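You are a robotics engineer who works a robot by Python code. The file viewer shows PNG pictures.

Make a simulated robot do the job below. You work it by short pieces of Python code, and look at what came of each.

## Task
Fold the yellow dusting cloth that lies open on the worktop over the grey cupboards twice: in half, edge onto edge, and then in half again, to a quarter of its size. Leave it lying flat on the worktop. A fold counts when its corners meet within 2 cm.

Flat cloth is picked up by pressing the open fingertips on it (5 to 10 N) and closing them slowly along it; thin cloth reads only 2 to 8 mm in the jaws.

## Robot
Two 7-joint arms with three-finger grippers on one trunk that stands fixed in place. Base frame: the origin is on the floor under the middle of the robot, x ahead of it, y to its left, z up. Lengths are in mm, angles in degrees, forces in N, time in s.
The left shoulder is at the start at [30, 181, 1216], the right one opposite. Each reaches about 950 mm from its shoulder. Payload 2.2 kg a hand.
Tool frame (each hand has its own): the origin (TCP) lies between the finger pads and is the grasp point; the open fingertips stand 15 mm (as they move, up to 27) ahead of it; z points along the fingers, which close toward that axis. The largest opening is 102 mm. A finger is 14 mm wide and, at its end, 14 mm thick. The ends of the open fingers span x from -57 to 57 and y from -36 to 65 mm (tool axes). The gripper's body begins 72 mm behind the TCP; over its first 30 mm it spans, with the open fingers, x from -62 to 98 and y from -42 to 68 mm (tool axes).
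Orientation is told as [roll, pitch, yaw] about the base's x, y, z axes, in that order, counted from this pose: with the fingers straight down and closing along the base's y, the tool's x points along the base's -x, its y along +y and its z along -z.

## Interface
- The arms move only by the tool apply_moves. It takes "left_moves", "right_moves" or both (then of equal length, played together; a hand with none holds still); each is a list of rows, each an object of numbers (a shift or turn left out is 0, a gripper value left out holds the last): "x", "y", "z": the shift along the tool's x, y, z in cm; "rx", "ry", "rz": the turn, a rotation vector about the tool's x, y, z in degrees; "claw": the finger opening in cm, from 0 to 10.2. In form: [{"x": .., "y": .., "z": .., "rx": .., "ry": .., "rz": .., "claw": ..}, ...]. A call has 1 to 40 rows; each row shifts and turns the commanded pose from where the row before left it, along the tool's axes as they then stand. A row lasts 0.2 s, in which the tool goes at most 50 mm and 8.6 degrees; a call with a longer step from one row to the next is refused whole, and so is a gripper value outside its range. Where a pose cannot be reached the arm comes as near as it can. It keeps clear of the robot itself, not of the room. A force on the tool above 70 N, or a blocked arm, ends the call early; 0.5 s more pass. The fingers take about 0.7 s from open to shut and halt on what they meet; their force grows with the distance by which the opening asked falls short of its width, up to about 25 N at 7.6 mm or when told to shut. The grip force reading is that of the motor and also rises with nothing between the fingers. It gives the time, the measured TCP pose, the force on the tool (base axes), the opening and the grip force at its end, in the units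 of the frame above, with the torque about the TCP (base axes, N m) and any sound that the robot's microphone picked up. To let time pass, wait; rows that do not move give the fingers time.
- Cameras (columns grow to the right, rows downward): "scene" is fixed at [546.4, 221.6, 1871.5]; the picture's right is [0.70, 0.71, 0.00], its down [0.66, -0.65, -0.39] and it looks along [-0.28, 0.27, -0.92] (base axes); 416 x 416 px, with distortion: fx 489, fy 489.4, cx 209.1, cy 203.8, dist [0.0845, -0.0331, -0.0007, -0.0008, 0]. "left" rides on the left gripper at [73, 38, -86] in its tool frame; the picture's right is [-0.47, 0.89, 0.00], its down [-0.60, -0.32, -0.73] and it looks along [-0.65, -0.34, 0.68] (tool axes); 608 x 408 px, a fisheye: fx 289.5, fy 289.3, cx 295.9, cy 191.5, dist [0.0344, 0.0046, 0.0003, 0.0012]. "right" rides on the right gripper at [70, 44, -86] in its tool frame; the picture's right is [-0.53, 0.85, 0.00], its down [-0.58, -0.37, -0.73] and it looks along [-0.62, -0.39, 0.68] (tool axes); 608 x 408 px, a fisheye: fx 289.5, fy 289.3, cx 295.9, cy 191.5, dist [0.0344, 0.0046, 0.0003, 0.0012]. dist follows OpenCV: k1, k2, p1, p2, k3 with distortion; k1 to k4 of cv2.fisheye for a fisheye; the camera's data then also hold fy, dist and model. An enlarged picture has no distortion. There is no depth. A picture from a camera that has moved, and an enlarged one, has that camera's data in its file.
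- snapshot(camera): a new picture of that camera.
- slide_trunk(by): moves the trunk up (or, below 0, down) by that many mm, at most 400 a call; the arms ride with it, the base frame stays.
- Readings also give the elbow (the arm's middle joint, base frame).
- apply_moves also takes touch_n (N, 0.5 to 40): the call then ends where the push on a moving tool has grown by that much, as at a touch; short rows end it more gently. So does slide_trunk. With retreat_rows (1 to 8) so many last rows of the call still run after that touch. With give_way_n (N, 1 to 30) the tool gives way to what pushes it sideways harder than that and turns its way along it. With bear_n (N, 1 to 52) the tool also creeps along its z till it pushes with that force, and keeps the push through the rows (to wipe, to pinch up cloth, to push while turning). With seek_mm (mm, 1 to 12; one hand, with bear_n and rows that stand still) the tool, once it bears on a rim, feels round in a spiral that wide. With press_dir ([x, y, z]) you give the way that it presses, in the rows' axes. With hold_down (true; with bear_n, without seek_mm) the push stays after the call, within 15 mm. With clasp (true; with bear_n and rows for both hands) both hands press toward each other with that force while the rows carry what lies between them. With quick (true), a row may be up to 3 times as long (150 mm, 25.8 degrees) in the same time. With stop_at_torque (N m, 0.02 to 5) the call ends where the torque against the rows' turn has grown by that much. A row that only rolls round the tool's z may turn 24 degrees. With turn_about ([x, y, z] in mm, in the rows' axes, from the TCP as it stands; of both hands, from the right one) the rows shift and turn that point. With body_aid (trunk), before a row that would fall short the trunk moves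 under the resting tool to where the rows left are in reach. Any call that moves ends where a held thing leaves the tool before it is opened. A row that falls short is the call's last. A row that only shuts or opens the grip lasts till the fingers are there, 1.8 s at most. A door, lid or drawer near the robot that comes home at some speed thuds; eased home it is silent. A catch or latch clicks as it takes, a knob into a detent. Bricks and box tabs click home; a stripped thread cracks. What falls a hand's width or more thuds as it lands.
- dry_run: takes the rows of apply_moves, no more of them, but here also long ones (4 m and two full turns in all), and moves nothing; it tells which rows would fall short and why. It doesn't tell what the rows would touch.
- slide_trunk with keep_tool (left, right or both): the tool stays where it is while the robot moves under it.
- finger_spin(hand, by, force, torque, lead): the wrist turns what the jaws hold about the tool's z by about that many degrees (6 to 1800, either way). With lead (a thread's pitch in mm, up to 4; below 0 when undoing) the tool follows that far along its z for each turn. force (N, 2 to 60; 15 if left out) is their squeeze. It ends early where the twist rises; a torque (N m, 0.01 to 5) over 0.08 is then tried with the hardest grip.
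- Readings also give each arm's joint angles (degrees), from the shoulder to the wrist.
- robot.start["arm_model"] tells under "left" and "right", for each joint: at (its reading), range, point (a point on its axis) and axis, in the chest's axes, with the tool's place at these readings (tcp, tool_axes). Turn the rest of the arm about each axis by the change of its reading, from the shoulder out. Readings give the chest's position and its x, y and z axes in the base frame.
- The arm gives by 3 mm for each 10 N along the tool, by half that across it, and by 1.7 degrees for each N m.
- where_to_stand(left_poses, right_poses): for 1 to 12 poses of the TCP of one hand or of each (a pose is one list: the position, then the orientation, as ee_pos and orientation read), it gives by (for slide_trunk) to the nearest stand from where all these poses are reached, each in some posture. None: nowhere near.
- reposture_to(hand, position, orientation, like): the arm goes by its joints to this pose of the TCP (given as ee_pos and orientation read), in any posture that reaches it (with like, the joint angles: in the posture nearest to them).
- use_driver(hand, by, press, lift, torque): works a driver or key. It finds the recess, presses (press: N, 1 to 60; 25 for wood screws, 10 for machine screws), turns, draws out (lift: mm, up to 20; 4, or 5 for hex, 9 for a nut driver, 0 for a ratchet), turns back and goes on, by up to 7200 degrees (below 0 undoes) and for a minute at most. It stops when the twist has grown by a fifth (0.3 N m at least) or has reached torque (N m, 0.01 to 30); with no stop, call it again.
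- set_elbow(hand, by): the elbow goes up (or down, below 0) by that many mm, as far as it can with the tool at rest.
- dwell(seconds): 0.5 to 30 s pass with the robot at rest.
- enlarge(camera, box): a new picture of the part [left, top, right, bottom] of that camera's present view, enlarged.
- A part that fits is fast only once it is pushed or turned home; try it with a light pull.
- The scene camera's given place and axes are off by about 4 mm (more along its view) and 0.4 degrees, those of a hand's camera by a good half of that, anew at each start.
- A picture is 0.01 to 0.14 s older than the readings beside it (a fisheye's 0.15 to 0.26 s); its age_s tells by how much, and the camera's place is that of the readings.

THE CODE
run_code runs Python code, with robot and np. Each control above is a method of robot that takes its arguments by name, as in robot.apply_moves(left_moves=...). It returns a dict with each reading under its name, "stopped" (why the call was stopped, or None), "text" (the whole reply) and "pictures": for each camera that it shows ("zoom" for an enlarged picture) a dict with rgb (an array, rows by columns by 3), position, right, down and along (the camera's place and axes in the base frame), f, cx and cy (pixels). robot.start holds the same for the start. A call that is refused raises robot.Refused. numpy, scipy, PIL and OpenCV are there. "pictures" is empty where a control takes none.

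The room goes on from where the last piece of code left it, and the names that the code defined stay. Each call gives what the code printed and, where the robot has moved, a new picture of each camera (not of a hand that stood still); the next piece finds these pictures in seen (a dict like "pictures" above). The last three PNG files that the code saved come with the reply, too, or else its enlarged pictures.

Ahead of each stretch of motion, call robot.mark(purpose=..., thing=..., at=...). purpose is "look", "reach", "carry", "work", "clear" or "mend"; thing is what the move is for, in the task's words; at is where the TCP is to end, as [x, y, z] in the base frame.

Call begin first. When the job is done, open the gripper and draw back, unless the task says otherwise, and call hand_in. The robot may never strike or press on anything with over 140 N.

Request:
begin()

```text
The code runs in /workdir/runs/start0.
t: 0.0
left_ee_pos: [341.0, 421.8, 1064.3]
left_orientation: [-0.1, 0.0, 0.0]
left_contact_force: [0.7, -0.6, 0.2]
left_torque: [-0.02, 0.0, 0.0]
left_opening: 99.9
left_grasp_force: 0.1
left_joint angles: [32.7, 3.4, 7.8, 121.4, -27.0, 39.4, -12.9]
left_elbow: [104.1, 349.2, 1542.2]
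right_ee_pos: [532.5, 61.2, 1137.6]
right_orientation: [-0.1, 0.1, 0.1]
right_contact_force: [0.8, 0.5, 0.0]
right_torque: [0.02, 0.0, -0.01]
right_opening: 99.7
right_grasp_force: 0.0
right_joint angles: [-29.2, 35.3, 14.3, 78.4, -19.6, 63.3, 39.8]
right_elbow: [268.1, -139.8, 1492.1]
trunk travel left (down, up): [-300.0, 240.0]
chest position: [1.6, 1.3, 1214.6]
chest axes: [[1.0, -0.0002, -0.0027], [0.0002, 1.0, -0.0016], [0.0027, 0.0016, 1.0]]
at 0 s; pictures: scene, right, left
```

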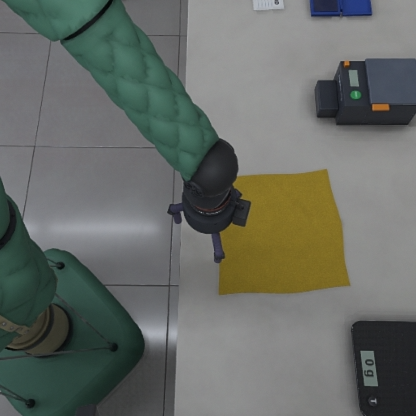

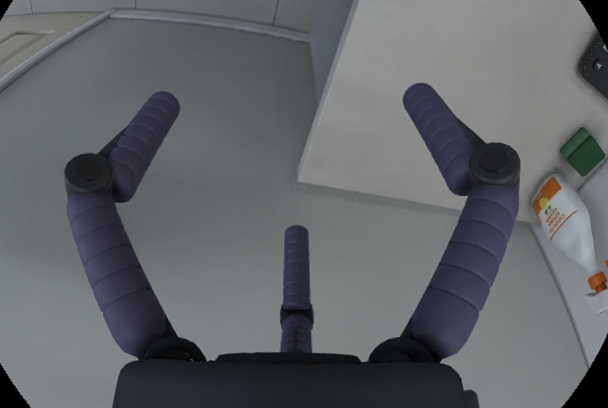

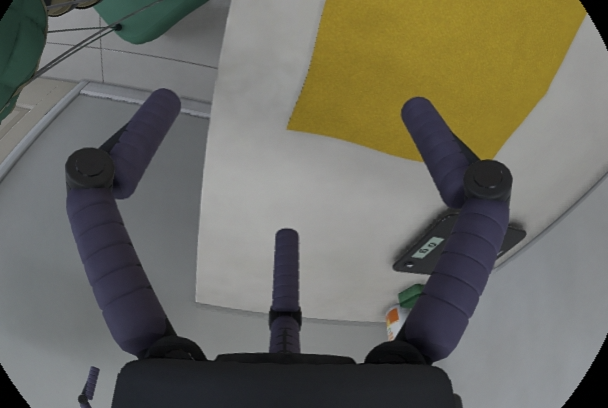

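```python
import json, cv2
from PIL import Image
s=robot.start
for k,v in s.items():
    if k=='pictures':
        for c,p in v.items():
            print(c,{a:(b if a!='rgb' else b.shape) for a,b in p.items()})
    elif k!='text': print(k,v)
z=robot.enlarge(camera='scene',box=[190,140,380,330])
print({a:(b if a!='rgb' else b.shape) for a,b in z['pictures']['zoom'].items()})
Image.fromarray(z['pictures']['zoom']['rgb']).save('z.png')
Image.fromarray(s['pictures']['scene']['rgb']).resize((1248,1248),Image.LANCZOS).save('s.png')
Image.fromarray(s['pictures']['left']['rgb']).resize((1216,816),Image.LANCZOS).save('l.png')
```

```text
stopped None
t 0.0
left_ee_pos [341.0, 421.8, 1064.3]
left_orientation [-0.1, 0.0, 0.0]
left_contact_force [0.7, -0.6, 0.2]
left_torque [-0.02, 0.0, 0.0]
left_opening 99.9
left_grasp_force 0.1
left_joint angles [32.7, 3.4, 7.8, 121.4, -27.0, 39.4, -12.9]
left_elbow [104.1, 349.2, 1542.2]
right_ee_pos [532.5, 61.2, 1137.6]
right_orientation [-0.1, 0.1, 0.1]
right_contact_force [0.8, 0.5, 0.0]
right_torque [0.02, 0.0, -0.01]
right_opening 99.7
right_grasp_force 0.0
right_joint angles [-29.2, 35.3, 14.3, 78.4, -19.6, 63.3, 39.8]
right_elbow [268.1, -139.8, 1492.1]
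trunk travel left (down, up) [-300.0, 240.0]
chest position [1.6, 1.3, 1214.6]
chest axes [[1.0, -0.0002, -0.0027], [0.0002, 1.0, -0.0016], [0.0027, 0.0016, 1.0]]
scene {'position': array([ 546.4,  221.6, 1871.5]), 'right': array([0.7021, 0.7121, 0.    ]), 'down': array([ 0.6564, -0.6472, -0.3876]), 'along': array([-0.276 ,  0.2721, -0.9218]), 'f': 489.0, 'cx': 209.1, 'cy': 203.8, 'fy': 489.4, 'dist': array([ 0.0845, -0.0331, -0.0007, -0.0008,  0.    ]), 'model': 'radial', 'age_s': 0.061, 'rgb': (416, 416, 3)}
right {'position': array([ 462.2,  105.5, 1222.5]), 'right': array([ 0.5357,  0.8444, -0.0017]), 'down': array([ 0.5768, -0.3645,  0.731 ]), 'along': array([ 0.6167, -0.3925, -0.6824]), 'f': 289.5, 'cx': 295.9, 'cy': 191.5, 'fy': 289.3, 'dist': array([0.0344, 0.0046, 0.0003, 0.0012]), 'model': 'fisheye', 'age_s': 0.238, 'rgb': (408, 608, 3)}
left {'position': array([ 268.6,  460.9, 1150.5]), 'right': array([ 0.4652,  0.8852, -0.0009]), 'down': array([ 0.604 , -0.3167,  0.7314]), 'along': array([ 0.6471, -0.3408, -0.682 ]), 'f': 289.5, 'cx': 295.9, 'cy': 191.5, 'fy': 289.3, 'dist': array([0.0344, 0.0046, 0.0003, 0.0012]), 'model': 'fisheye', 'age_s': 0.231, 'rgb': (408, 608, 3)}
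arm_model {'left': {'at': [32.69, 3.37, 7.8, 121.35, -26.99, 39.43, -12.91], 'range': [[-129.0, 129.0], [-84.0, 118.0], [-26.0, 95.0], [2.0, 147.0], [-164.0, 164.0], [-115.0, 115.0], [-172.0, 172.0]], 'point': [[27.2, 122.2, -155.7], [26.8, 179.3, 1.7], [35.5, 248.7, 175.3], [97.0, 346.3, 327.7], [187.4, 384.7, 264.2], [333.7, 418.5, 83.4], [334.0, 418.6, 13.4]], 'axis': [[-0.0025, 0.3414, 0.9399], [-0.5393, 0.791, -0.2888], [-0.5393, 0.791, -0.2888], [-0.5393, 0.791, -0.2888], [-0.6224, -0.1435, 0.7694], [-0.2232, 0.9748, 0.0012], [-0.0044, -0.0022, 1.0]], 'slides': [False, False, False, False, False, False, False], 'tcp': [334.7, 419.0, -145.1], 'tool_axes': [[-1.0, 0.0003, -0.0044], [0.0003, 1.0, 0.0022], [0.0044, 0.0022, -1.0]]}, 'right': {'at': [-29.2, 35.34, 14.34, 78.39, -19.59, 63.32, 39.81], 'range': [[-129.0, 129.0], [-84.0, 118.0], [-26.0, 95.0], [2.0, 147.0], [-164.0, 164.0], [-115.0, 115.0], [-172.0, 172.0]], 'point': [[27.2, -125.5, -156.1], [26.8, -183.1, 1.1], [120.9, -186.1, 162.9], [266.6, -141.2, 278.0], [363.1, -77.4, 260.9], [524.9, 57.2, 156.3], [525.2, 57.4, 86.3]], 'axis': [[0.0025, 0.3444, -0.9388], [-0.4887, 0.8195, 0.2993], [-0.4887, 0.8195, 0.2993], [-0.4887, 0.8195, 0.2993], [0.6884, 0.5729, -0.4448], [-0.6401, 0.7683, -0.0011], [0.0043, 0.0022, -1.0]], 'slides': [False, False, False, False, False, False, False], 'tcp': [525.9, 57.7, -72.2], 'tool_axes': [[-1.0, 0.0002, -0.0043], [0.0002, 1.0, 0.0022], [0.0043, 0.0022, -1.0]]}}
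{'position': array([ 546.4,  221.6, 1871.5]), 'right': array([0.7021, 0.7121, 0.    ]), 'down': array([ 0.6564, -0.6472, -0.3876]), 'along': array([-0.276 ,  0.2721, -0.9218]), 'f': 1076.2, 'cx': 42.5, 'cy': 139.9, 'age_s': 0.061, 'rgb': (416, 416, 3)}
at 0 s; pictures: z.png, s.png, l.png
```

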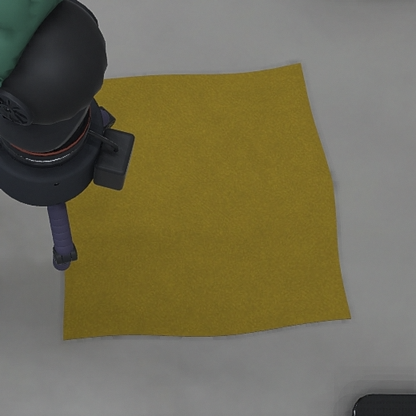

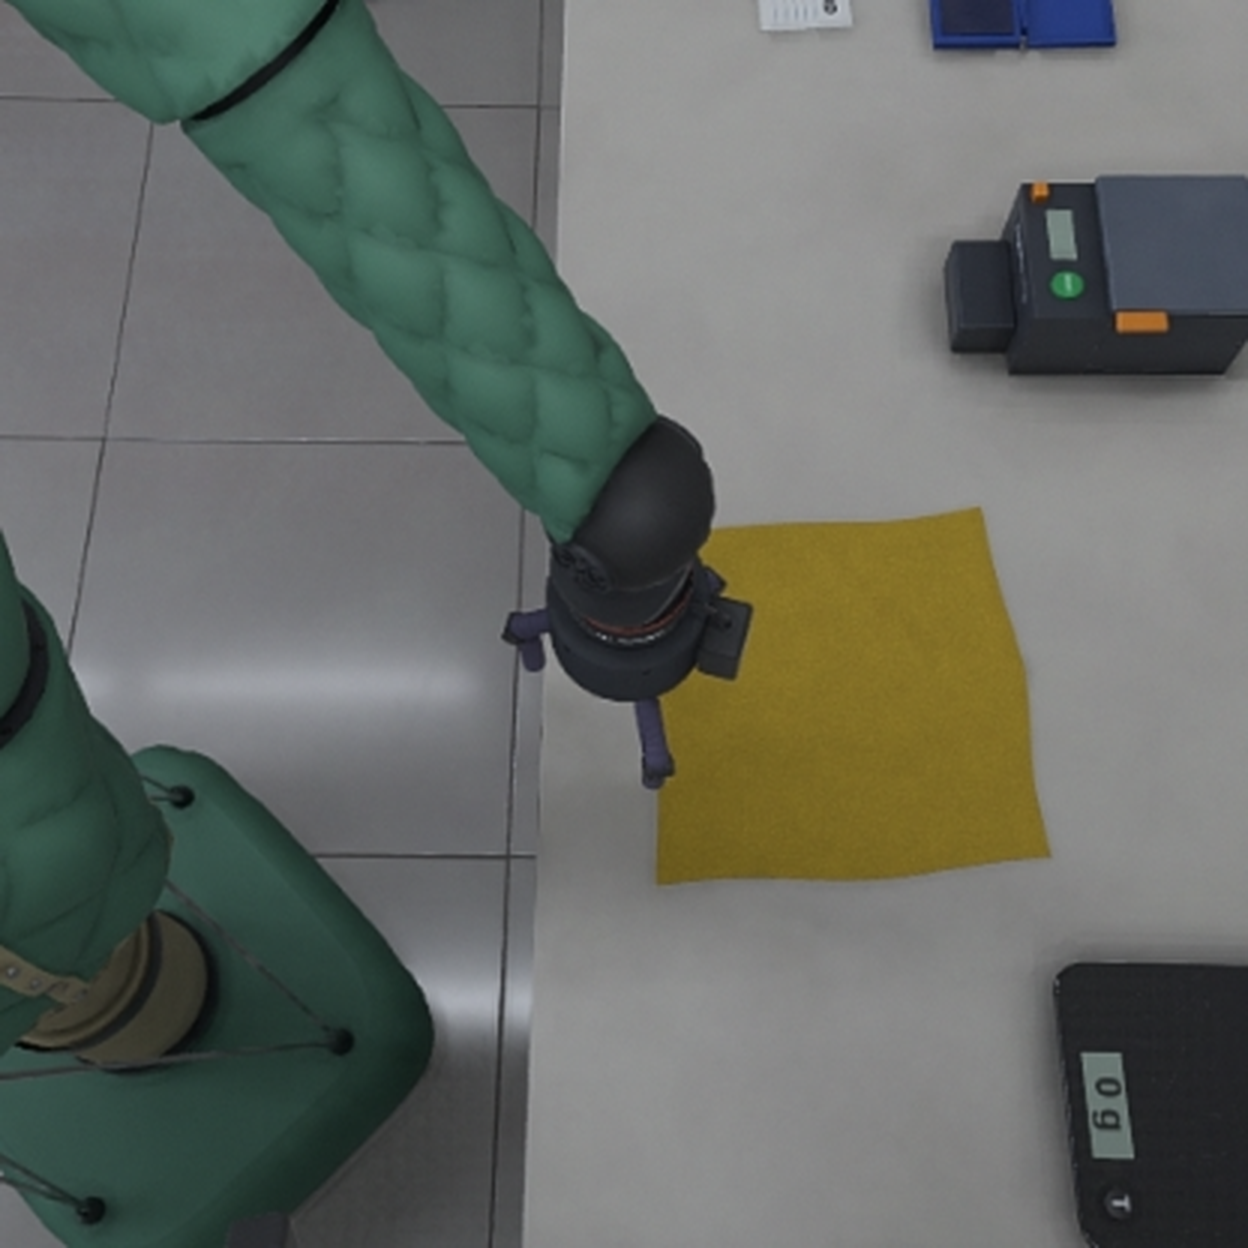

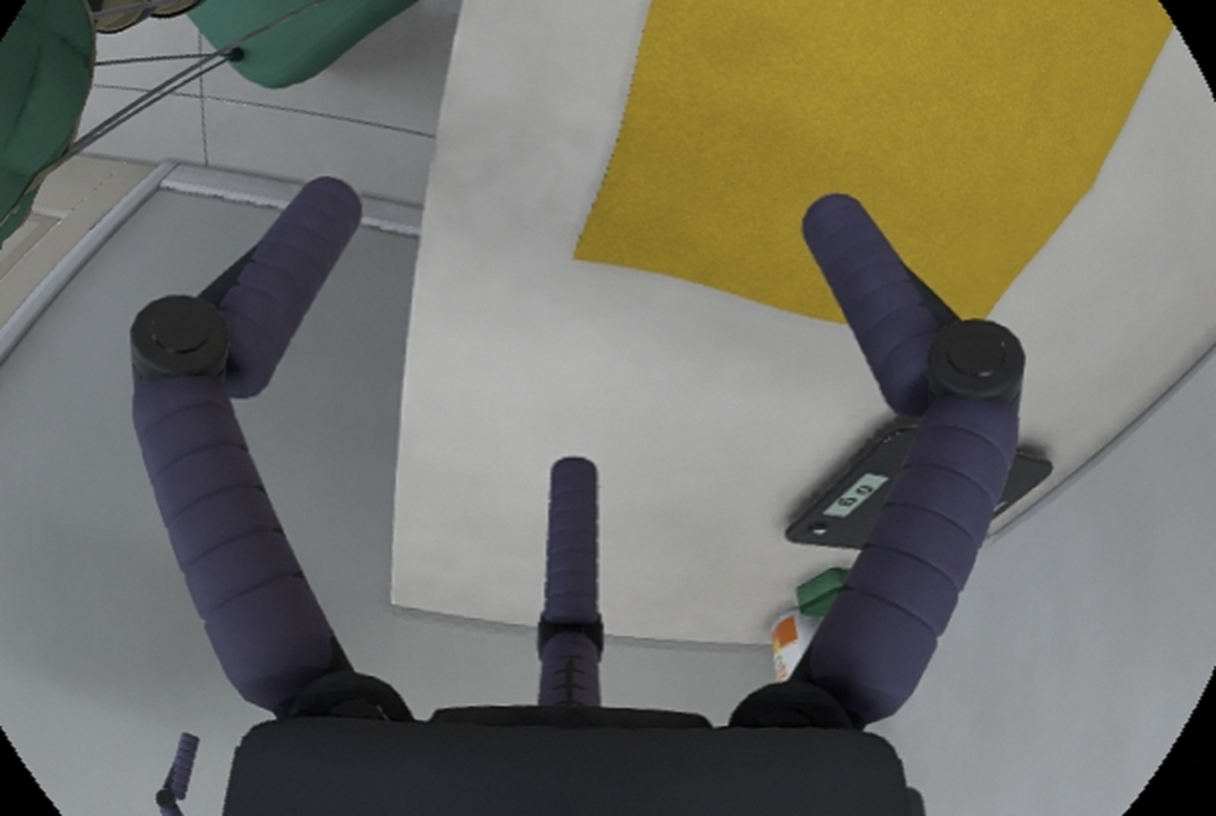

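```python
from scipy.spatial.transform import Rotation as Rot
def ray(p,uv):
    uv=np.array(uv,float).reshape(-1,1,2)
    K=np.array([[p['f'],0,p['cx']],[0,p.get('fy',p['f']),p['cy']],[0,0,1]])
    if p.get('model')=='fisheye': n=cv2.fisheye.undistortPoints(uv,K,np.array(p['dist']))
    elif 'dist' in p: n=cv2.undistortPoints(uv,K,np.array(p['dist']))
    else: n=cv2.undistortPoints(uv,K,None)
    n=n.reshape(-1,2)
    d=n[:,:1]*p['right']+n[:,1:]*p['down']+p['along']
    return d/np.linalg.norm(d,axis=1,keepdims=True)
def onz(p,uv,z):
    d=ray(p,uv); t=(z-p['position'][2])/d[:,2]
    return p['position']+d*t[:,None]
def proj(p,X):
    X=np.array(X,float).reshape(-1,3)-p['position']
    c=np.stack([X@p['right'],X@p['down'],X@p['along']],1)
    K=np.array([[p['f'],0,p['cx']],[0,p.get('fy',p['f']),p['cy']],[0,0,1]])
    if p.get('model')=='fisheye': uv,_=cv2.fisheye.projectPoints(c.reshape(-1,1,3),np.zeros(3),np.zeros(3),K,np.array(p['dist']))
    else: uv,_=cv2.projectPoints(c,np.zeros(3),np.zeros(3),K,np.array(p.get('dist',np.zeros(5))))
    return uv.reshape(-1,2)
def tri(obs):
    A=np.zeros((3,3));b=np.zeros(3)
    for p,uv in obs:
        d=ray(p,uv)[0];M=np.eye(3)-np.outer(d,d);A+=M;b+=M@p['position']
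    X=np.linalg.solve(A,b)
    return X,[np.linalg.norm(np.cross(X-p['position'],ray(p,uv)[0])) for p,uv in obs]
P0=s['pictures']
zs=z['pictures']['zoom']
print(tri([(zs,(63.5,340)),(P0['left'],(287,129.3))]))
print(tri([(P0['left'],(195.5,301.5)),(P0['right'],(297.5,181))]))
zl=robot.enlarge(camera='left',box=[240,0,608,260])['pictures']['zoom']
Image.fromarray(zl['rgb']).save('zl.png')
for zz in (850,870,900):
    print(zz,onz(zs,[(63.5,340),(351,318.5),(301,63.5)],zz).round(0).tolist(), onz(P0['scene'],[(187.5,0),(174.5,415)],zz).round(0).tolist())
```

```text
(array([410.10321471, 379.06288677, 915.18399245]), [np.float64(2.353682866715651), np.float64(2.353682866715596)])
(array([734.16900487, -62.20992318, 903.65041442]), [np.float64(2.468389102047036), np.float64(2.468389102046892)])
850 [[402.0, 392.0, 850.0], [582.0, 604.0, 850.0], [371.0, 780.0, 850.0]] [[-225.0, 900.0, 850.0], [504.0, 172.0, 850.0]]
870 [[405.0, 389.0, 870.0], [581.0, 596.0, 870.0], [374.0, 769.0, 870.0]] [[-210.0, 887.0, 870.0], [505.0, 173.0, 870.0]]
900 [[409.0, 384.0, 900.0], [580.0, 585.0, 900.0], [379.0, 753.0, 900.0]] [[-187.0, 867.0, 900.0], [506.0, 174.0, 900.0]]
at 0 s; pictures: zl.png
```

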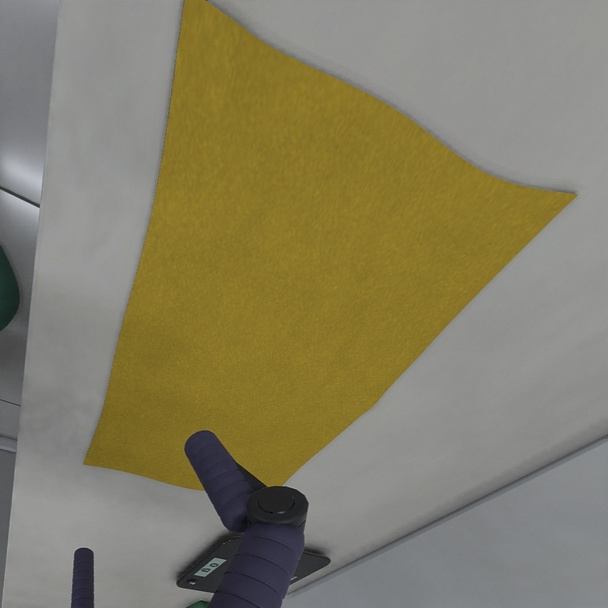

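```python
print({a:(b if a!='rgb' else b.shape) for a,b in zl.items()})
print(tri([(zs,(63.5,340)),(zl,(84,464.5))]))
print(tri([(zs,(301,63.5)),(zl,(577,194))]))
for zz in (900,910):
    print(onz(zl,[(84,464.5),(577,194),(184,0),(205,0)],zz).round(0))
zl2=robot.enlarge(camera='left',box=[240,-100,500,160])['pictures']['zoom']
print({a:(b if a!='rgb' else b.shape) for a,b in zl2.items()})
Image.fromarray(zl2['rgb']).save('zl2.png')
```

```text
{'position': array([ 268.6,  460.9, 1150.5]), 'right': array([ 0.4652,  0.8852, -0.0009]), 'down': array([ 0.604 , -0.3167,  0.7314]), 'along': array([ 0.6471, -0.3408, -0.682 ]), 'f': 241.0, 'cx': 91.0, 'cy': 516.6, 'age_s': 0.231, 'rgb': (608, 608, 3)}
(array([410.37923725, 379.23383252, 915.7674521 ]), [np.float64(2.023367781611863), np.float64(2.0233677816117654)])
(array([382.99791959, 747.33208211, 901.21633876]), [np.float64(5.401032176515935), np.float64(5.401032176515886)])
[[419. 372. 900.]
 [386. 742. 900.]
 [216. 537. 900.]
 [221. 545. 900.]]
[[413. 376. 910.]
 [381. 731. 910.]
 [219. 534. 910.]
 [223. 542. 910.]]
Traceback (most recent call last):
  File "code3", line 7, in <module>
    zl2=robot.enlarge(camera='left',box=[240,-100,500,160])['pictures']['zoom']
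        ~~~~~~~~~~~~~^^^^^^^^^^^^^^^^^^^^^^^^^^^^^^^^^^^^^^
Refused: -100 is not a number from 0 to 408
at 0 s; pictures: none, as the robot has not moved
```

```python
def zoom(cam,box,name=None,scale=1):
    p=robot.enlarge(camera=cam,box=box)['pictures']['zoom']
    if name:
        im=Image.fromarray(p['rgb'])
        if scale!=1: im=im.resize((int(im.width*scale),int(im.height*scale)),Image.LANCZOS)
        im.save(name)
    return p
zl2=zoom('left',[250,0,450,200],'a.png',1.5)
zl3=zoom('left',[200,0,608,408],'b.png',1.5)
zs2=zoom('scene',[280,160,360,240],'c.png',2)
R0=np.diag([-1.,1,-1])
def Rof(o): return Rot.from_euler('xyz',o,degrees=True).as_matrix()@R0
def oof(R): return Rot.from_matrix(R@R0.T).as_euler('xyz',degrees=True)
for pos in ([405,410,930],[450,450,930],[480,480,930],[520,420,930]):
    for tilt in (0,15,30):
        d=np.array([pos[0]-30,pos[1]+181,0.]);d/=np.linalg.norm(d)
        R=Rot.from_rotvec(np.cross([0,0,-1],d)*np.radians(tilt)).as_matrix()@Rof([0,0,20])
        r=robot.where_to_stand(right_poses=[list(map(float,pos))+oof(R).tolist()])
        print(pos,tilt,r['text'])
```

```text
[405, 410, 930] 0 by: None
[405, 410, 930] 15 by: None
[405, 410, 930] 30 by: -100.0
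[450, 450, 930] 0 by: None
[450, 450, 930] 15 by: None
[450, 450, 930] 30 by: None
[480, 480, 930] 0 by: None
[480, 480, 930] 15 by: None
[480, 480, 930] 30 by: -100.0
[520, 420, 930] 0 by: None
[520, 420, 930] 15 by: None
[520, 420, 930] 30 by: 0.0
at 0 s; pictures: scene, a.png, b.png, c.png
```

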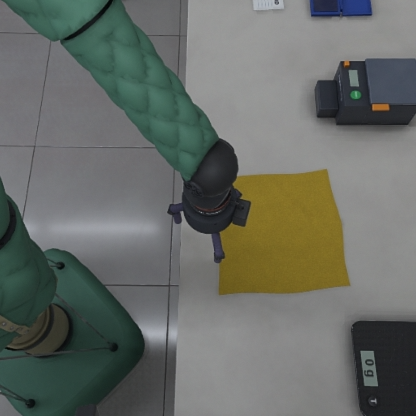

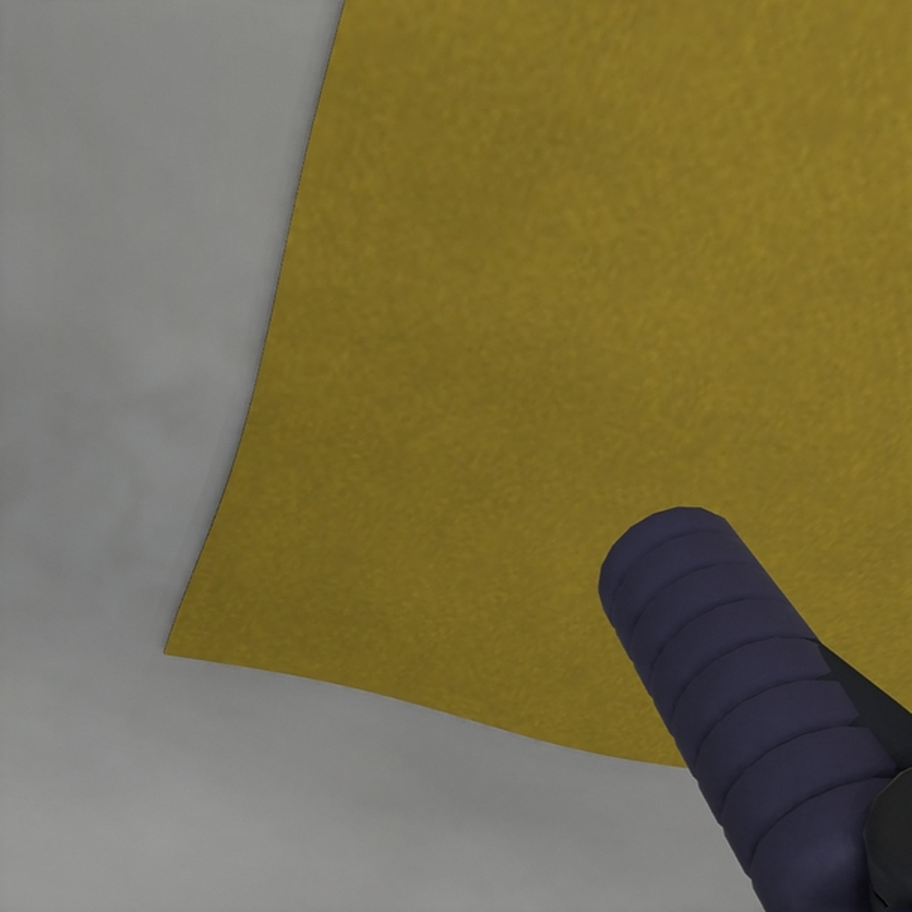

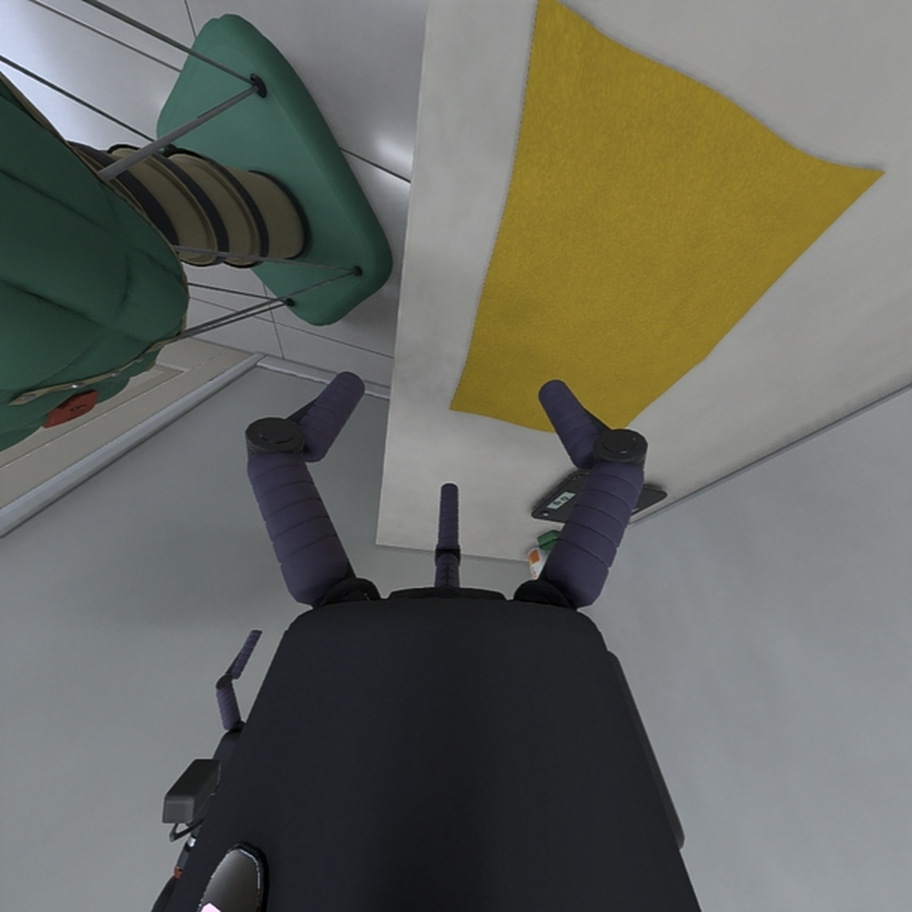

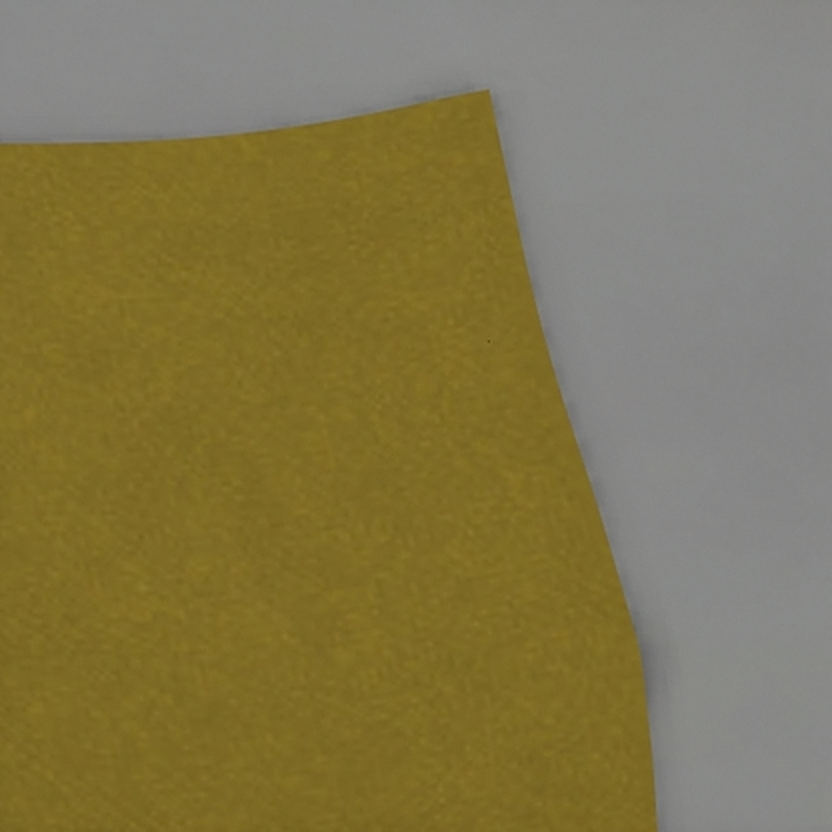

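```python
import time
N=np.array([.7071,.7071,0]);T=np.array([-.7071,.7071,0]);Z=np.array([0,0,1.])
def nt(n,t,z): return N*n+T*t+Z*z
def tont(p): p=np.array(p);return np.stack([p@N,p@T,p@Z],-1)
def tiltR(yaw,az,tilt):
    d=np.array([np.cos(np.radians(az)),np.sin(np.radians(az)),0])
    return Rot.from_rotvec(np.cross([0,0,-1],d)*np.radians(tilt)).as_matrix()@Rof([0,0,yaw])
def wts(hand,pos,R):
    r=robot.where_to_stand(**{hand+'_poses':[list(map(float,pos))+oof(R).tolist()]})
    return r.get('by')
t0=time.time()
for tilt in (0,):
  for n in (510,540,570,600):
    out=[]
    for t in (-200,-120,-60,0):
        p=nt(n,t,930);az=np.degrees(np.arctan2(p[1]+181,p[0]-30))
        out.append(wts('right',p,tiltR(20,az,tilt)))
    print(tilt,n,out,time.time()-t0)
for name,p in dict(A=(411,379),B=(579,581),C=(381,746),D=(212,535)).items():
    print(name,tont([*p,0]).round(0),wts('left',[*p,930],tiltR(20,0,0)))
```

```text
0 510 [0.0, 0.0, 0.0, 200.0] 0.5610225200653076
0 540 [0.0, 0.0, 0.0, None] 1.0868616104125977
0 570 [0.0, 0.0, 0.0, None] 1.6359903812408447
0 600 [None, None, None, None] 2.1815333366394043
A [559. -23.   0.] 0.0
B [820.   1.   0.] 0.0
C [797. 258.   0.] 0.0
D [528. 228.   0.] 0.0
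at 0 s; pictures: scene
```

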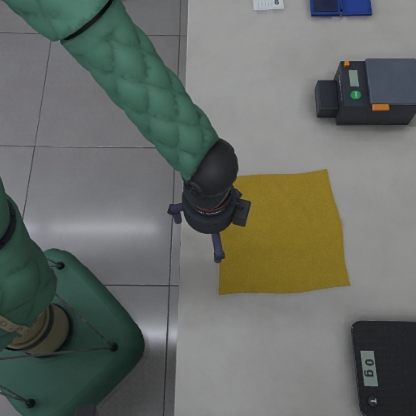

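```python
state={h:(np.array(s[h+'_ee_pos']),Rof(s[h+'_orientation'])) for h in('left','right')}
def rowto(p0,R0_,p1,R1,claw=None):
    d=R0_.T@(np.array(p1)-p0)/10; rv=Rot.from_matrix(R0_.T@R1).as_rotvec(degrees=True)
    r=dict(x=float(d[0]),y=float(d[1]),z=float(d[2]),rx=float(rv[0]),ry=float(rv[1]),rz=float(rv[2]))
    if claw is not None: r['claw']=float(claw)
    return r
def dry(hand,poses):
    p,R=state[hand];rows=[]
    for p1,R1 in poses:
        rows.append(rowto(p,R,p1,R1));p,R=np.array(p1),R1
    return robot.dry_run(**{hand+'_moves':rows})
for n,t,tilt in [(565,0,0),(565,-60,0),(565,0,10),(565,0,20),(640,-60,25),(640,-120,25),(680,-120,35)]:
    p=nt(n,t,930);az=np.degrees(np.arctan2(p[1]+181,p[0]-30))
    r=dry('right',[(p,tiltR(20,az,tilt))])
    print(n,t,tilt,r['text'])
```

```text
565 0 0 right hand would fall short: row 1 (row 1: the arm would meet the other arm; short by 51.0 mm and 2.0 degrees; no clear posture reaches the last pose from here; it does with the tool turned by [28.0, 10.0, 0.0] degrees about the base axes; with body_aid the robot looks for a place from which the rows are in reach)
565 -60 0 every row is in reach
565 0 10 right hand would fall short: row 1 (row 1: the arm would meet the other arm; short by 37.0 mm and 2.0 degrees; the last pose is in reach with the trunk moved by 150.0 mm; with body_aid the robot looks for a place from which the rows are in reach)
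565 0 20 every row is in reach
640 -60 25 every row is in reach
640 -120 25 every row is in reach
680 -120 35 every row is in reach
at 0 s; pictures: scene
```

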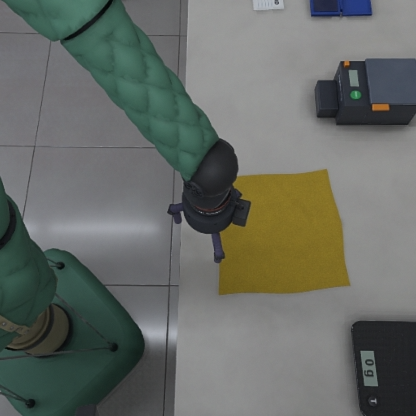

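```python
def dry2(L,Rr):
    out={}
    for hand,poses in(('left',L),('right',Rr)):
        p,R=state[hand];rows=[]
        for p1,R1 in poses:
            rows.append(rowto(p,R,p1,R1));p,R=np.array(p1),R1
        out[hand+'_moves']=rows
    return robot.dry_run(**out)
RL=tiltR(20,0,0)
for n,t,tilt in [(565,0,0),(575,5,0),(585,10,0),(575,5,5),(660,0,25),(680,0,35),(700,0,35),(740,0,45),(800,10,55)]:
    p=nt(n,t,930);az=np.degrees(np.arctan2(p[1]+181,p[0]-30))
    r=dry2([(nt(n-25,205,1000),RL),(nt(n-25,205,930),RL)],[(nt(500,-100,1050),tiltR(20,az,tilt)),(p,tiltR(20,az,tilt))])
    print(n,t,tilt,r['text'])
```

```text
565 0 0 every row is in reach
575 5 0 every row is in reach
585 10 0 every row is in reach
575 5 5 every row is in reach
660 0 25 every row is in reach
680 0 35 every row is in reach
700 0 35 every row is in reach
740 0 45 every row is in reach
800 10 55 right hand would fall short: row 1, 2 (row 1: joint 3 at its end (1 is at the shoulder); short by 22.0 mm and 5.0 degrees; no clear posture reaches the last pose from here; with body_aid the robot looks for a place from which the rows are in reach)
at 0 s; pictures: scene
```

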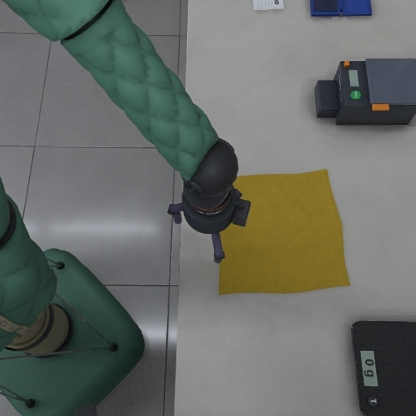

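```python
def short(r):
    t=r['text']
    return 'OK' if 'every row' in t else t[:170]
print('objects',tont(onz(P0['scene'],[(352,322),(362,415),(316,117),(335,124)],912)).round(0).tolist())
print('sponge,bottle',tont(onz(P0['right'],[(560,152),(582,128),(535,195),(553,174)],915)).round(0).tolist())
for t in (-250,-170,-90,-10,70):
  for tilt in (0,25):
    for yl,yr in ((-45,135),(75,15)):
        Rl=tiltR(yl,0,0);Rr=tiltR(yr,45,tilt)
        r=dry2([(nt(640,150,1050),Rl),(nt(630,t,1000),Rl),(nt(630,t,930),Rl)],[(nt(400,-330,1050),Rr),(nt(480,t-50,1000),Rr),(nt(535,t,930),Rr)])
        print(t,tilt,yl,yr,short(r))
```

```text
objects [[816.0, -70.0, 912.0], [814.0, -230.0, 912.0], [783.0, 390.0, 912.0], [824.0, 372.0, 912.0]]
sponge,bottle [[902.0, -373.0, 915.0], [909.0, -315.0, 915.0], [940.0, -479.0, 915.0], [935.0, -420.0, 915.0]]
-250 0 -45 135 OK
-250 0 75 15 OK
-250 25 -45 135 OK
-250 25 75 15 OK
-170 0 -45 135 OK
-170 0 75 15 OK
-170 25 -45 135 OK
-170 25 75 15 OK
-90 0 -45 135 OK
-90 0 75 15 OK
-90 25 -45 135 OK
-90 25 75 15 OK
-10 0 -45 135 OK
-10 0 75 15 OK
-10 25 -45 135 OK
-10 25 75 15 OK
70 0 -45 135 OK
70 0 75 15 OK
70 25 -45 135 OK
70 25 75 15 OK
at 0 s; pictures: scene
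```

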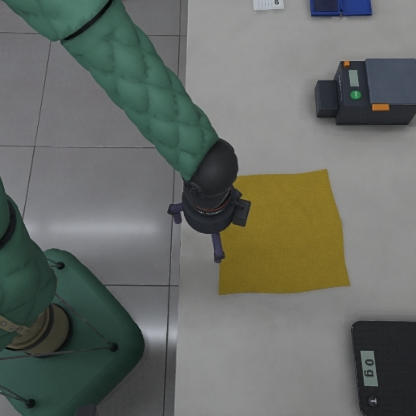

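```python
for sep in (0,40,70,95):
    t=-90
    Rl=tiltR(-45,0,0);Rr=tiltR(135,45,0)
    r=dry2([(nt(640,150,1050),Rl),(nt(535+sep,t,1000),Rl),(nt(535+sep,t,930),Rl)],[(nt(400,-330,1050),Rr),(nt(480,t-50,1000),Rr),(nt(535,t,930),Rr)])
    print(sep,r['text']); 
print(r.keys())
```

```text
0 left hand would fall short: row 2, 3 (row 2: the arm would meet the other arm; short by 8.0 mm and 0.0 degrees; another posture of the arm reaches the last pose; with body_aid the robot looks for a place from which the rows are in reach)
right hand would fall short: row 3 (row 3: the arm would meet the other arm; short by 93.0 mm and 0.0 degrees; another posture of the arm reaches the last pose; with body_aid the robot looks for a place from which the rows are in reach)
40 left hand would fall short: row 3 (row 3: the arm would meet the other arm; short by 32.0 mm and 0.0 degrees; another posture of the arm reaches the last pose; with body_aid the robot looks for a place from which the rows are in reach)
right hand would fall short: row 3 (row 3: the arm would meet the other arm; short by 67.0 mm and 0.0 degrees; another posture of the arm reaches the last pose; with body_aid the robot looks for a place from which the rows are in reach)
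70 left hand would fall short: row 3 (row 3: the arm would meet the other arm; short by 12.0 mm and 0.0 degrees; another posture of the arm reaches the last pose; with body_aid the robot looks for a place from which the rows are in reach)
right hand would fall short: row 3 (row 3: the arm would meet the other arm; short by 29.0 mm and 0.0 degrees; another posture of the arm reaches the last pose; with body_aid the robot looks for a place from which the rows are in reach)
95 every row is in reach
dict_keys(['stopped', 'text', 'every row is in reach', 'pictures'])
at 0 s; pictures: scene
```

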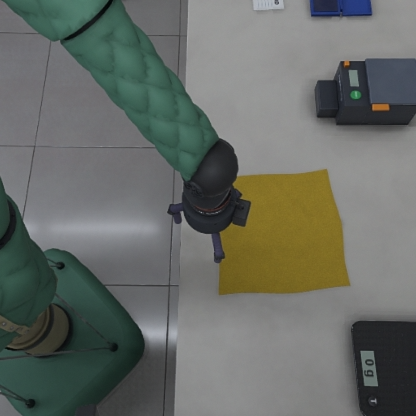

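```python
from scipy.spatial.transform import Slerp
from scipy.interpolate import PchipInterpolator
last=dict(s)
def upd(r):
    global last
    last=r
    for h in('left','right'):
        if h+'_ee_pos' in r: state[h]=(np.array(r[h+'_ee_pos']),Rof(r[h+'_orientation']))
    return r
def show(r):
    print('stopped',r['stopped'],'t',r.get('t'))
    for h in('left','right'):
        if h+'_ee_pos' in r:
            print(h,r[h+'_ee_pos'],'nt',tont(r[h+'_ee_pos']).round(1),r[h+'_orientation'],'F',r[h+'_contact_force'],'open',r[h+'_opening'],'grip',r[h+'_grasp_force'])
def sample(hand,wps,n,ease=True,ks=None):
    # wps: list of (pos,R,claw); smooth path from the present pose; n rows
    p0,R0_=state[hand]
    P=np.array([p0]+[w[0] for w in wps],float)
    Rs=Rot.from_matrix([R0_]+[w[1] for w in wps])
    if ks is None:
        d=np.maximum(np.linalg.norm(np.diff(P,axis=0),axis=1)/50,np.degrees((Rs[:-1].inv()*Rs[1:]).magnitude())/8.6)+1e-6
        k=np.r_[0,np.cumsum(d)];k/=k[-1]
    else: k=np.r_[0,ks]
    w=np.ones(n)
    if ease and n>=5: w[0]=.55;w[-1]=.4;w[-2]=.8
    u=np.clip(np.cumsum(w)/w.sum(),0,1)
    pos=PchipInterpolator(k,P)(u);Rr=Slerp(k,Rs)(u).as_matrix()
    cl=[w_[2] for w_ in wps]
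    if all(c is None for c in cl): c=[None]*n
    else: c=np.interp(u,k,[claw_now[hand]]+cl)
    return list(zip(pos,Rr,c))
claw_now={'left':10.0,'right':10.0}
def torows(hand,sam):
    p,R=state[hand];rows=[]
    for p1,R1,c in sam:
        rows.append(rowto(p,R,p1,R1,c));p,R=np.array(p1),R1
    return rows
def chk(rows):
    return (round(max(np.linalg.norm([r['x'],r['y'],r['z']]) for r in rows)*10,1),round(max(np.linalg.norm([r['rx'],r['ry'],r['rz']]) for r in rows),1))
def go(L=None,R=None,**kw):
    a={}
    if L is not None:a['left_moves']=L
    if R is not None:a['right_moves']=R
    r=upd(robot.apply_moves(**a,**kw))
    for h,rows in(('left',L),('right',R)):
        if rows:
            c=[x['claw'] for x in rows if 'claw' in x]
            if c: claw_now[h]=c[-1]
    show(r);return r
def az(a): return np.array([np.cos(np.radians(a)),np.sin(np.radians(a)),0])
A=np.array([411,379,910.]);D=np.array([213,534,910.])
pl=D+az(6)*49;pr=A+az(96)*49
RL=tiltR(36,0,0);RR=tiltR(126,0,0)
pl[2]=985;pr[2]=985
n=17
Lrows=torows('left',sample('left',[(pl*.8+state['left'][0]*.2+Z*25,tiltR(28,0,0),5.5),(pl,RL,4.2)],n,ks=[.6,1]))
Rrows=torows('right',sample('right',[(np.array([440,335,1045.]),tiltR(85,0,0),5.5),(pr,RR,4.2)],n,ks=[85/126,1]))
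print(chk(Lrows),chk(Rrows),tont(pl),tont(pr))
print(robot.dry_run(left_moves=Lrows,right_moves=Rrows)['text'])
def T2(yaw,tilt): return tiltR(yaw,45,tilt)
for tilt in (15,20,25,30):
  print(tilt,short(dry2([(pl,RL),(pl-Z*50,RL),(nt(510,80,1165),T2(30,0)),(nt(690,80,1020),T2(30,0)),(nt(555,80,940),T2(30,0))],[(pr,RR),(pr-Z*50,RR),(nt(510,-80,1165),T2(120,0)),(nt(690,-80,1020),T2(120,tilt)),(nt(555,-80,940),T2(120,0))])))
```

```text
(np.float64(16.0), np.float64(3.0)) (np.float64(32.3), np.float64(8.0)) [566.28348692 196.14269656 985.        ] [589.44540344  15.45258692 985.        ]
every row is in reach
15 right hand would fall short: row 4 (row 4: the arm is stretched; short by 25.0 mm and 1.0 degrees; another posture of the arm reaches the last pose; with body_aid the rob
20 OK
25 OK
30 OK
at 0 s; pictures: scene
```

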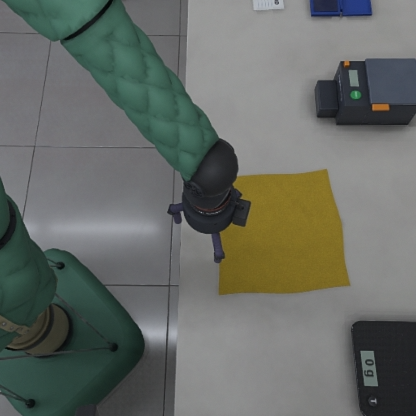

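```python
robot.mark(purpose='reach',thing='yellow dusting cloth, its two near corners',at=[float(pl[0]),float(pl[1]),937.])
r=go(Lrows,Rrows)
print(r['text'])
```

```text
stopped None t 5.2
left [260.1, 539.1, 987.3] nt [565.1 197.3 987.3] [0.2, 0.1, 36.0] F [-0.4, 1.2, -0.6] open 39.6 grip 0.1
right [403.9, 426.4, 987.3] nt [587.1  15.9 987.3] [-0.1, -0.4, 125.8] F [-0.4, -0.2, -0.3] open 39.5 grip 0.1
t: 5.2
left_ee_pos: [260.1, 539.1, 987.3]
left_orientation: [0.2, 0.1, 36.0]
left_contact_force: [-0.4, 1.2, -0.6]
left_torque: [-0.03, 0.03, -0.01]
left_opening: 39.6
left_grasp_force: 0.1
left_joint angles: [55.4, 9.8, 11.0, 115.1, -23.9, 29.3, 0.0]
left_elbow: [107.0, 404.3, 1502.5]
right_ee_pos: [403.9, 426.4, 987.3]
right_orientation: [-0.1, -0.4, 125.8]
right_contact_force: [-0.4, -0.2, -0.3]
right_torque: [0.01, -0.02, 0.0]
right_opening: 39.5
right_grasp_force: 0.1
right_joint angles: [-56.8, 88.6, 2.1, 34.4, -11.2, 71.9, -63.9]
right_elbow: [235.8, 126.2, 1288.1]
left joints allow a turn about the tool's z of: [170.0, -170.0]
right joints allow a turn about the tool's z of: [230.0, -100.0]
trunk travel left (down, up): [-300.0, 240.0]
chest position: [2.4, 4.4, 1215.0]
chest axes: [[1.0, 0.0, -0.0023], [0.0, 1.0, -0.0034], [0.0023, 0.0034, 1.0]]
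at 5 s; pictures: scene, right, left
```

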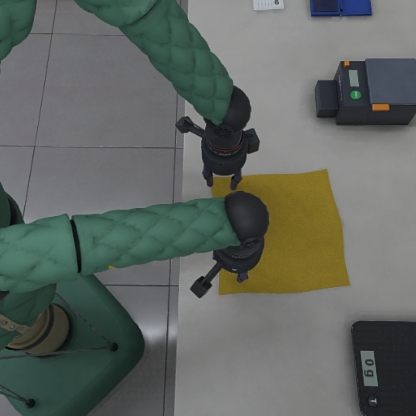

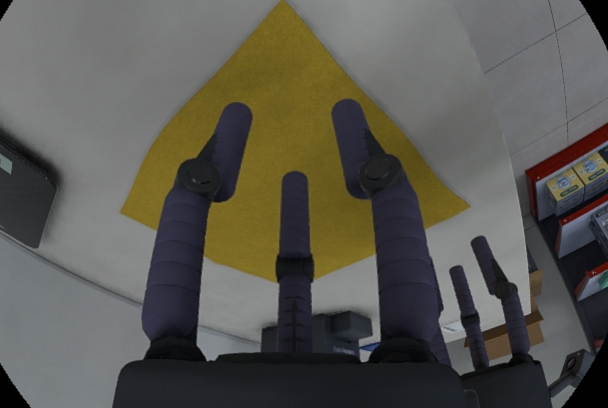

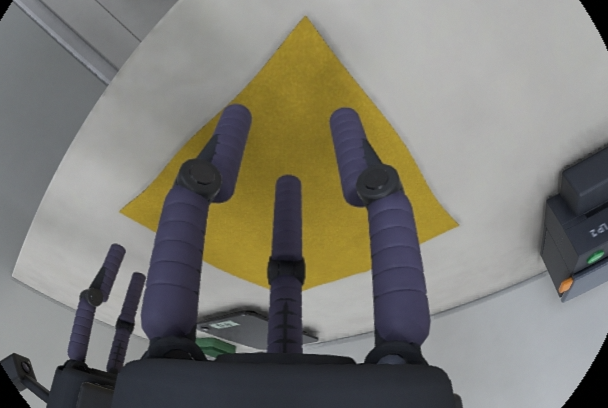

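```python
P1=dict(seen)
pL,pR,pS=P1['left'],P1['right'],P1['scene']
print('D',tri([(pL,(306,14.5)),(pR,(471,206))]))
print('A',tri([(pL,(119,211)),(pR,(283,-2))]))
print('A',tri([(pL,(119,211)),(pR,(283,-2)),(zs,(63.5,340)),(P0['left'],(287,129.3))]))
print('C',tri([(pL,(459.5,225.5)),(zs,(301,63.5)),(zl,(577,194))]))
print('B',tri([(pR,(119.5,211.5)),(zs,(351,318.5))]))
def ymask(rgb):
    hsv=cv2.cvtColor(rgb,cv2.COLOR_RGB2HSV)
    return ((hsv[...,0]>15)&(hsv[...,0]<35)&(hsv[...,1]>120)&(hsv[...,2]>30))
def ortho(p,z,nr=(470,870),tr=(-100,330),sc=2):
    # top view: n grows to the right, t upward
    ns=np.arange(nr[0],nr[1],1/sc);ts=np.arange(tr[1],tr[0],-1/sc)
    nn,tt=np.meshgrid(ns,ts)
    X=nn[...,None]*N+tt[...,None]*T+z*Z
    uv=proj(p,X.reshape(-1,3)).reshape(*nn.shape,2).astype(np.float32)
    bad=((X-p['position'])@p['along'])<=1
    uv[bad]=-10
    im=cv2.remap(p['rgb'],uv[...,0],uv[...,1],cv2.INTER_CUBIC)
    return im
def grid(im,nr,tr,sc,step=50):
    im=im.copy()
    for n_ in range(int(np.ceil(nr[0]/step)*step),nr[1],step):
        x=int((n_-nr[0])*sc);ov=im.copy();cv2.line(ov,(x,0),(x,im.shape[0]),(0,255,255),1);im=cv2.addWeighted(ov,.3,im,.7,0);cv2.putText(im,str(n_),(x+2,12),0,.4,(255,0,0),1)
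    for t_ in range(int(np.ceil(tr[0]/step)*step),tr[1],step):
        y=int((tr[1]-t_)*sc);ov=im.copy();cv2.line(ov,(0,y),(im.shape[1],y),(0,255,255),1);im=cv2.addWeighted(ov,.3,im,.7,0);cv2.putText(im,str(t_),(2,y-2),0,.4,(255,0,0),1)
    return im
for zz in (905,912):
    m=np.stack([ymask(ortho(p,zz)) for p in (pL,pR,P0['scene'])],-1).astype(np.uint8)*255
    Image.fromarray(grid(m,(470,870),(-100,330),2)).save(f'o{zz}.png')
```

```text
D (array([215.06617527, 538.78846651, 902.10858574]), [np.float64(0.9107052439093084), np.float64(0.9107052439093524)])
A (array([414.79242044, 372.81834347, 902.54773546]), [np.float64(0.4392803937921307), np.float64(0.4392803937920822)])
A (array([412.17135574, 376.11655785, 907.1388641 ]), [np.float64(2.000558938079626), np.float64(4.900816087941511), np.float64(6.372364129097803), np.float64(1.8760354374901838)])
C (array([383.63624287, 743.05750759, 904.59138803]), [np.float64(3.3694276372448457), np.float64(7.167097216444304), np.float64(4.070636224312924)])
B (array([584.54320809, 579.91870575, 899.31632586]), [np.float64(6.686864586245056), np.float64(6.686864586244879)])
at 5 s; pictures: o905.png, o912.png
```

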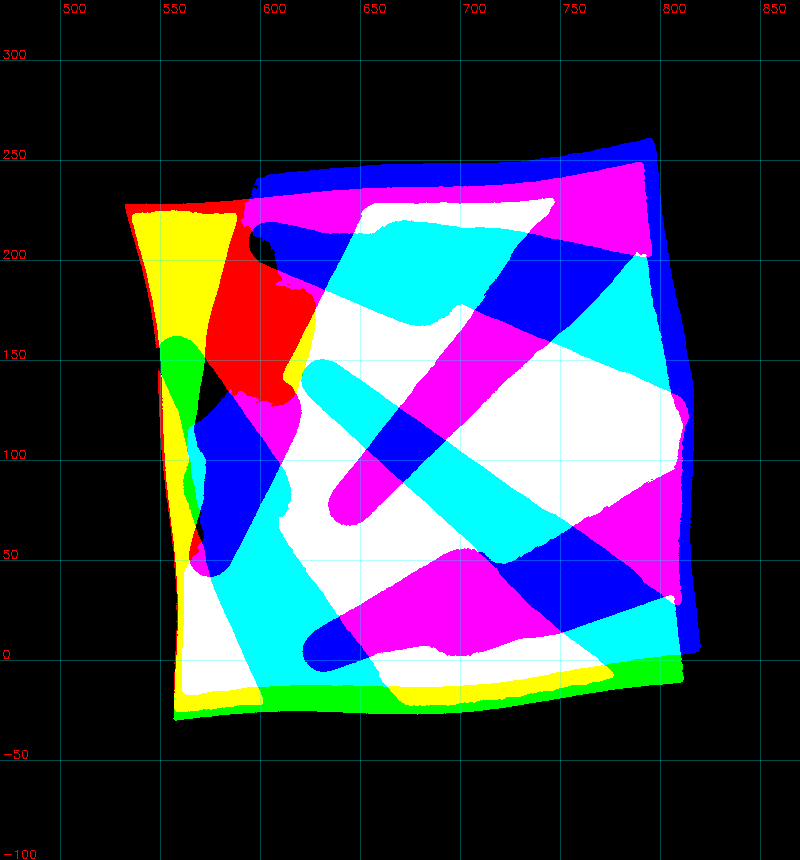

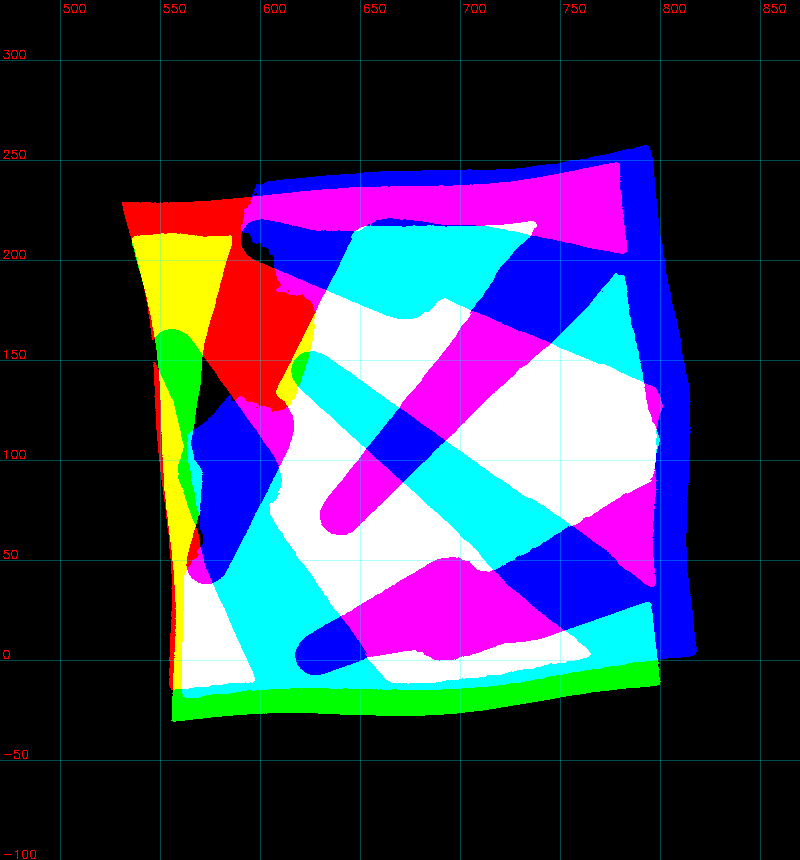

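```python
ZT=902.
pl=nt(576.5,195.5,935);pr=nt(592,7,935)
Lrows=torows('left',sample('left',[(pl,RL,None)],5));Rrows=torows('right',sample('right',[(pr,RR,None)],5))
print(robot.dry_run(left_moves=Lrows,right_moves=Rrows)['text'])
robot.mark(purpose='reach',thing='yellow dusting cloth, its two near corners',at=[float(pl[0]),float(pl[1]),928.])
r=go(Lrows,Rrows)
r=go([{}]*3,[{}]*3,bear_n=7)
print(r['text'])
```

```text
every row is in reach
stopped None t 6.8
left [268.3, 545.2, 935.8] nt [575.2 195.8 935.8] [0.2, 0.2, 36.0] F [-1.0, 0.5, 0.8] open 39.6 grip 0.1
right [414.7, 425.2, 936.1] nt [593.9   7.4 936.1] [0.1, 0.3, 126.1] F [0.2, -0.4, 0.4] open 39.5 grip 0.1
stopped None t 7.8
left [268.4, 545.1, 928.7] nt [575.2 195.7 928.7] [0.2, 0.1, 36.0] F [0.6, -0.2, 0.7] open 39.6 grip 0.1
right [415.0, 424.8, 928.7] nt [593.8   6.9 928.7] [0.0, 0.2, 126.1] F [-0.2, -0.5, 3.8] open 39.5 grip 0.0
t: 7.8
left_ee_pos: [268.4, 545.1, 928.7]
left_orientation: [0.2, 0.1, 36.0]
left_contact_force: [0.6, -0.2, 0.7]
left_mean force: [0.03, -0.13, 0.13]
left_torque: [-0.02, 0.01, -0.02]
left_opening: 39.6
left_grasp_force: 0.1
left_joint angles: [56.5, 16.9, 14.4, 110.4, -28.6, 23.8, 4.4]
left_elbow: [131.7, 434.8, 1463.1]
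right_ee_pos: [415.0, 424.8, 928.7]
right_orientation: [0.0, 0.2, 126.1]
right_contact_force: [-0.2, -0.5, 3.8]
right_mean force: [-0.04, 0.05, 0.32]
right_torque: [-0.02, 0.01, 0.01]
right_opening: 39.5
right_grasp_force: 0.0
right_joint angles: [-55.1, 96.8, 0.7, 28.8, -12.2, 70.6, -65.3]
right_elbow: [239.8, 126.2, 1242.7]
left joints allow a turn about the tool's z of: [170.0, -170.0]
right joints allow a turn about the tool's z of: [240.0, -100.0]
trunk travel left (down, up): [-300.0, 240.0]
chest position: [2.2, 4.1, 1215.1]
chest axes: [[1.0, 0.0, -0.0021], [0.0, 1.0, -0.0032], [0.0021, 0.0032, 1.0]]
at 8 s; pictures: scene, right, left
```

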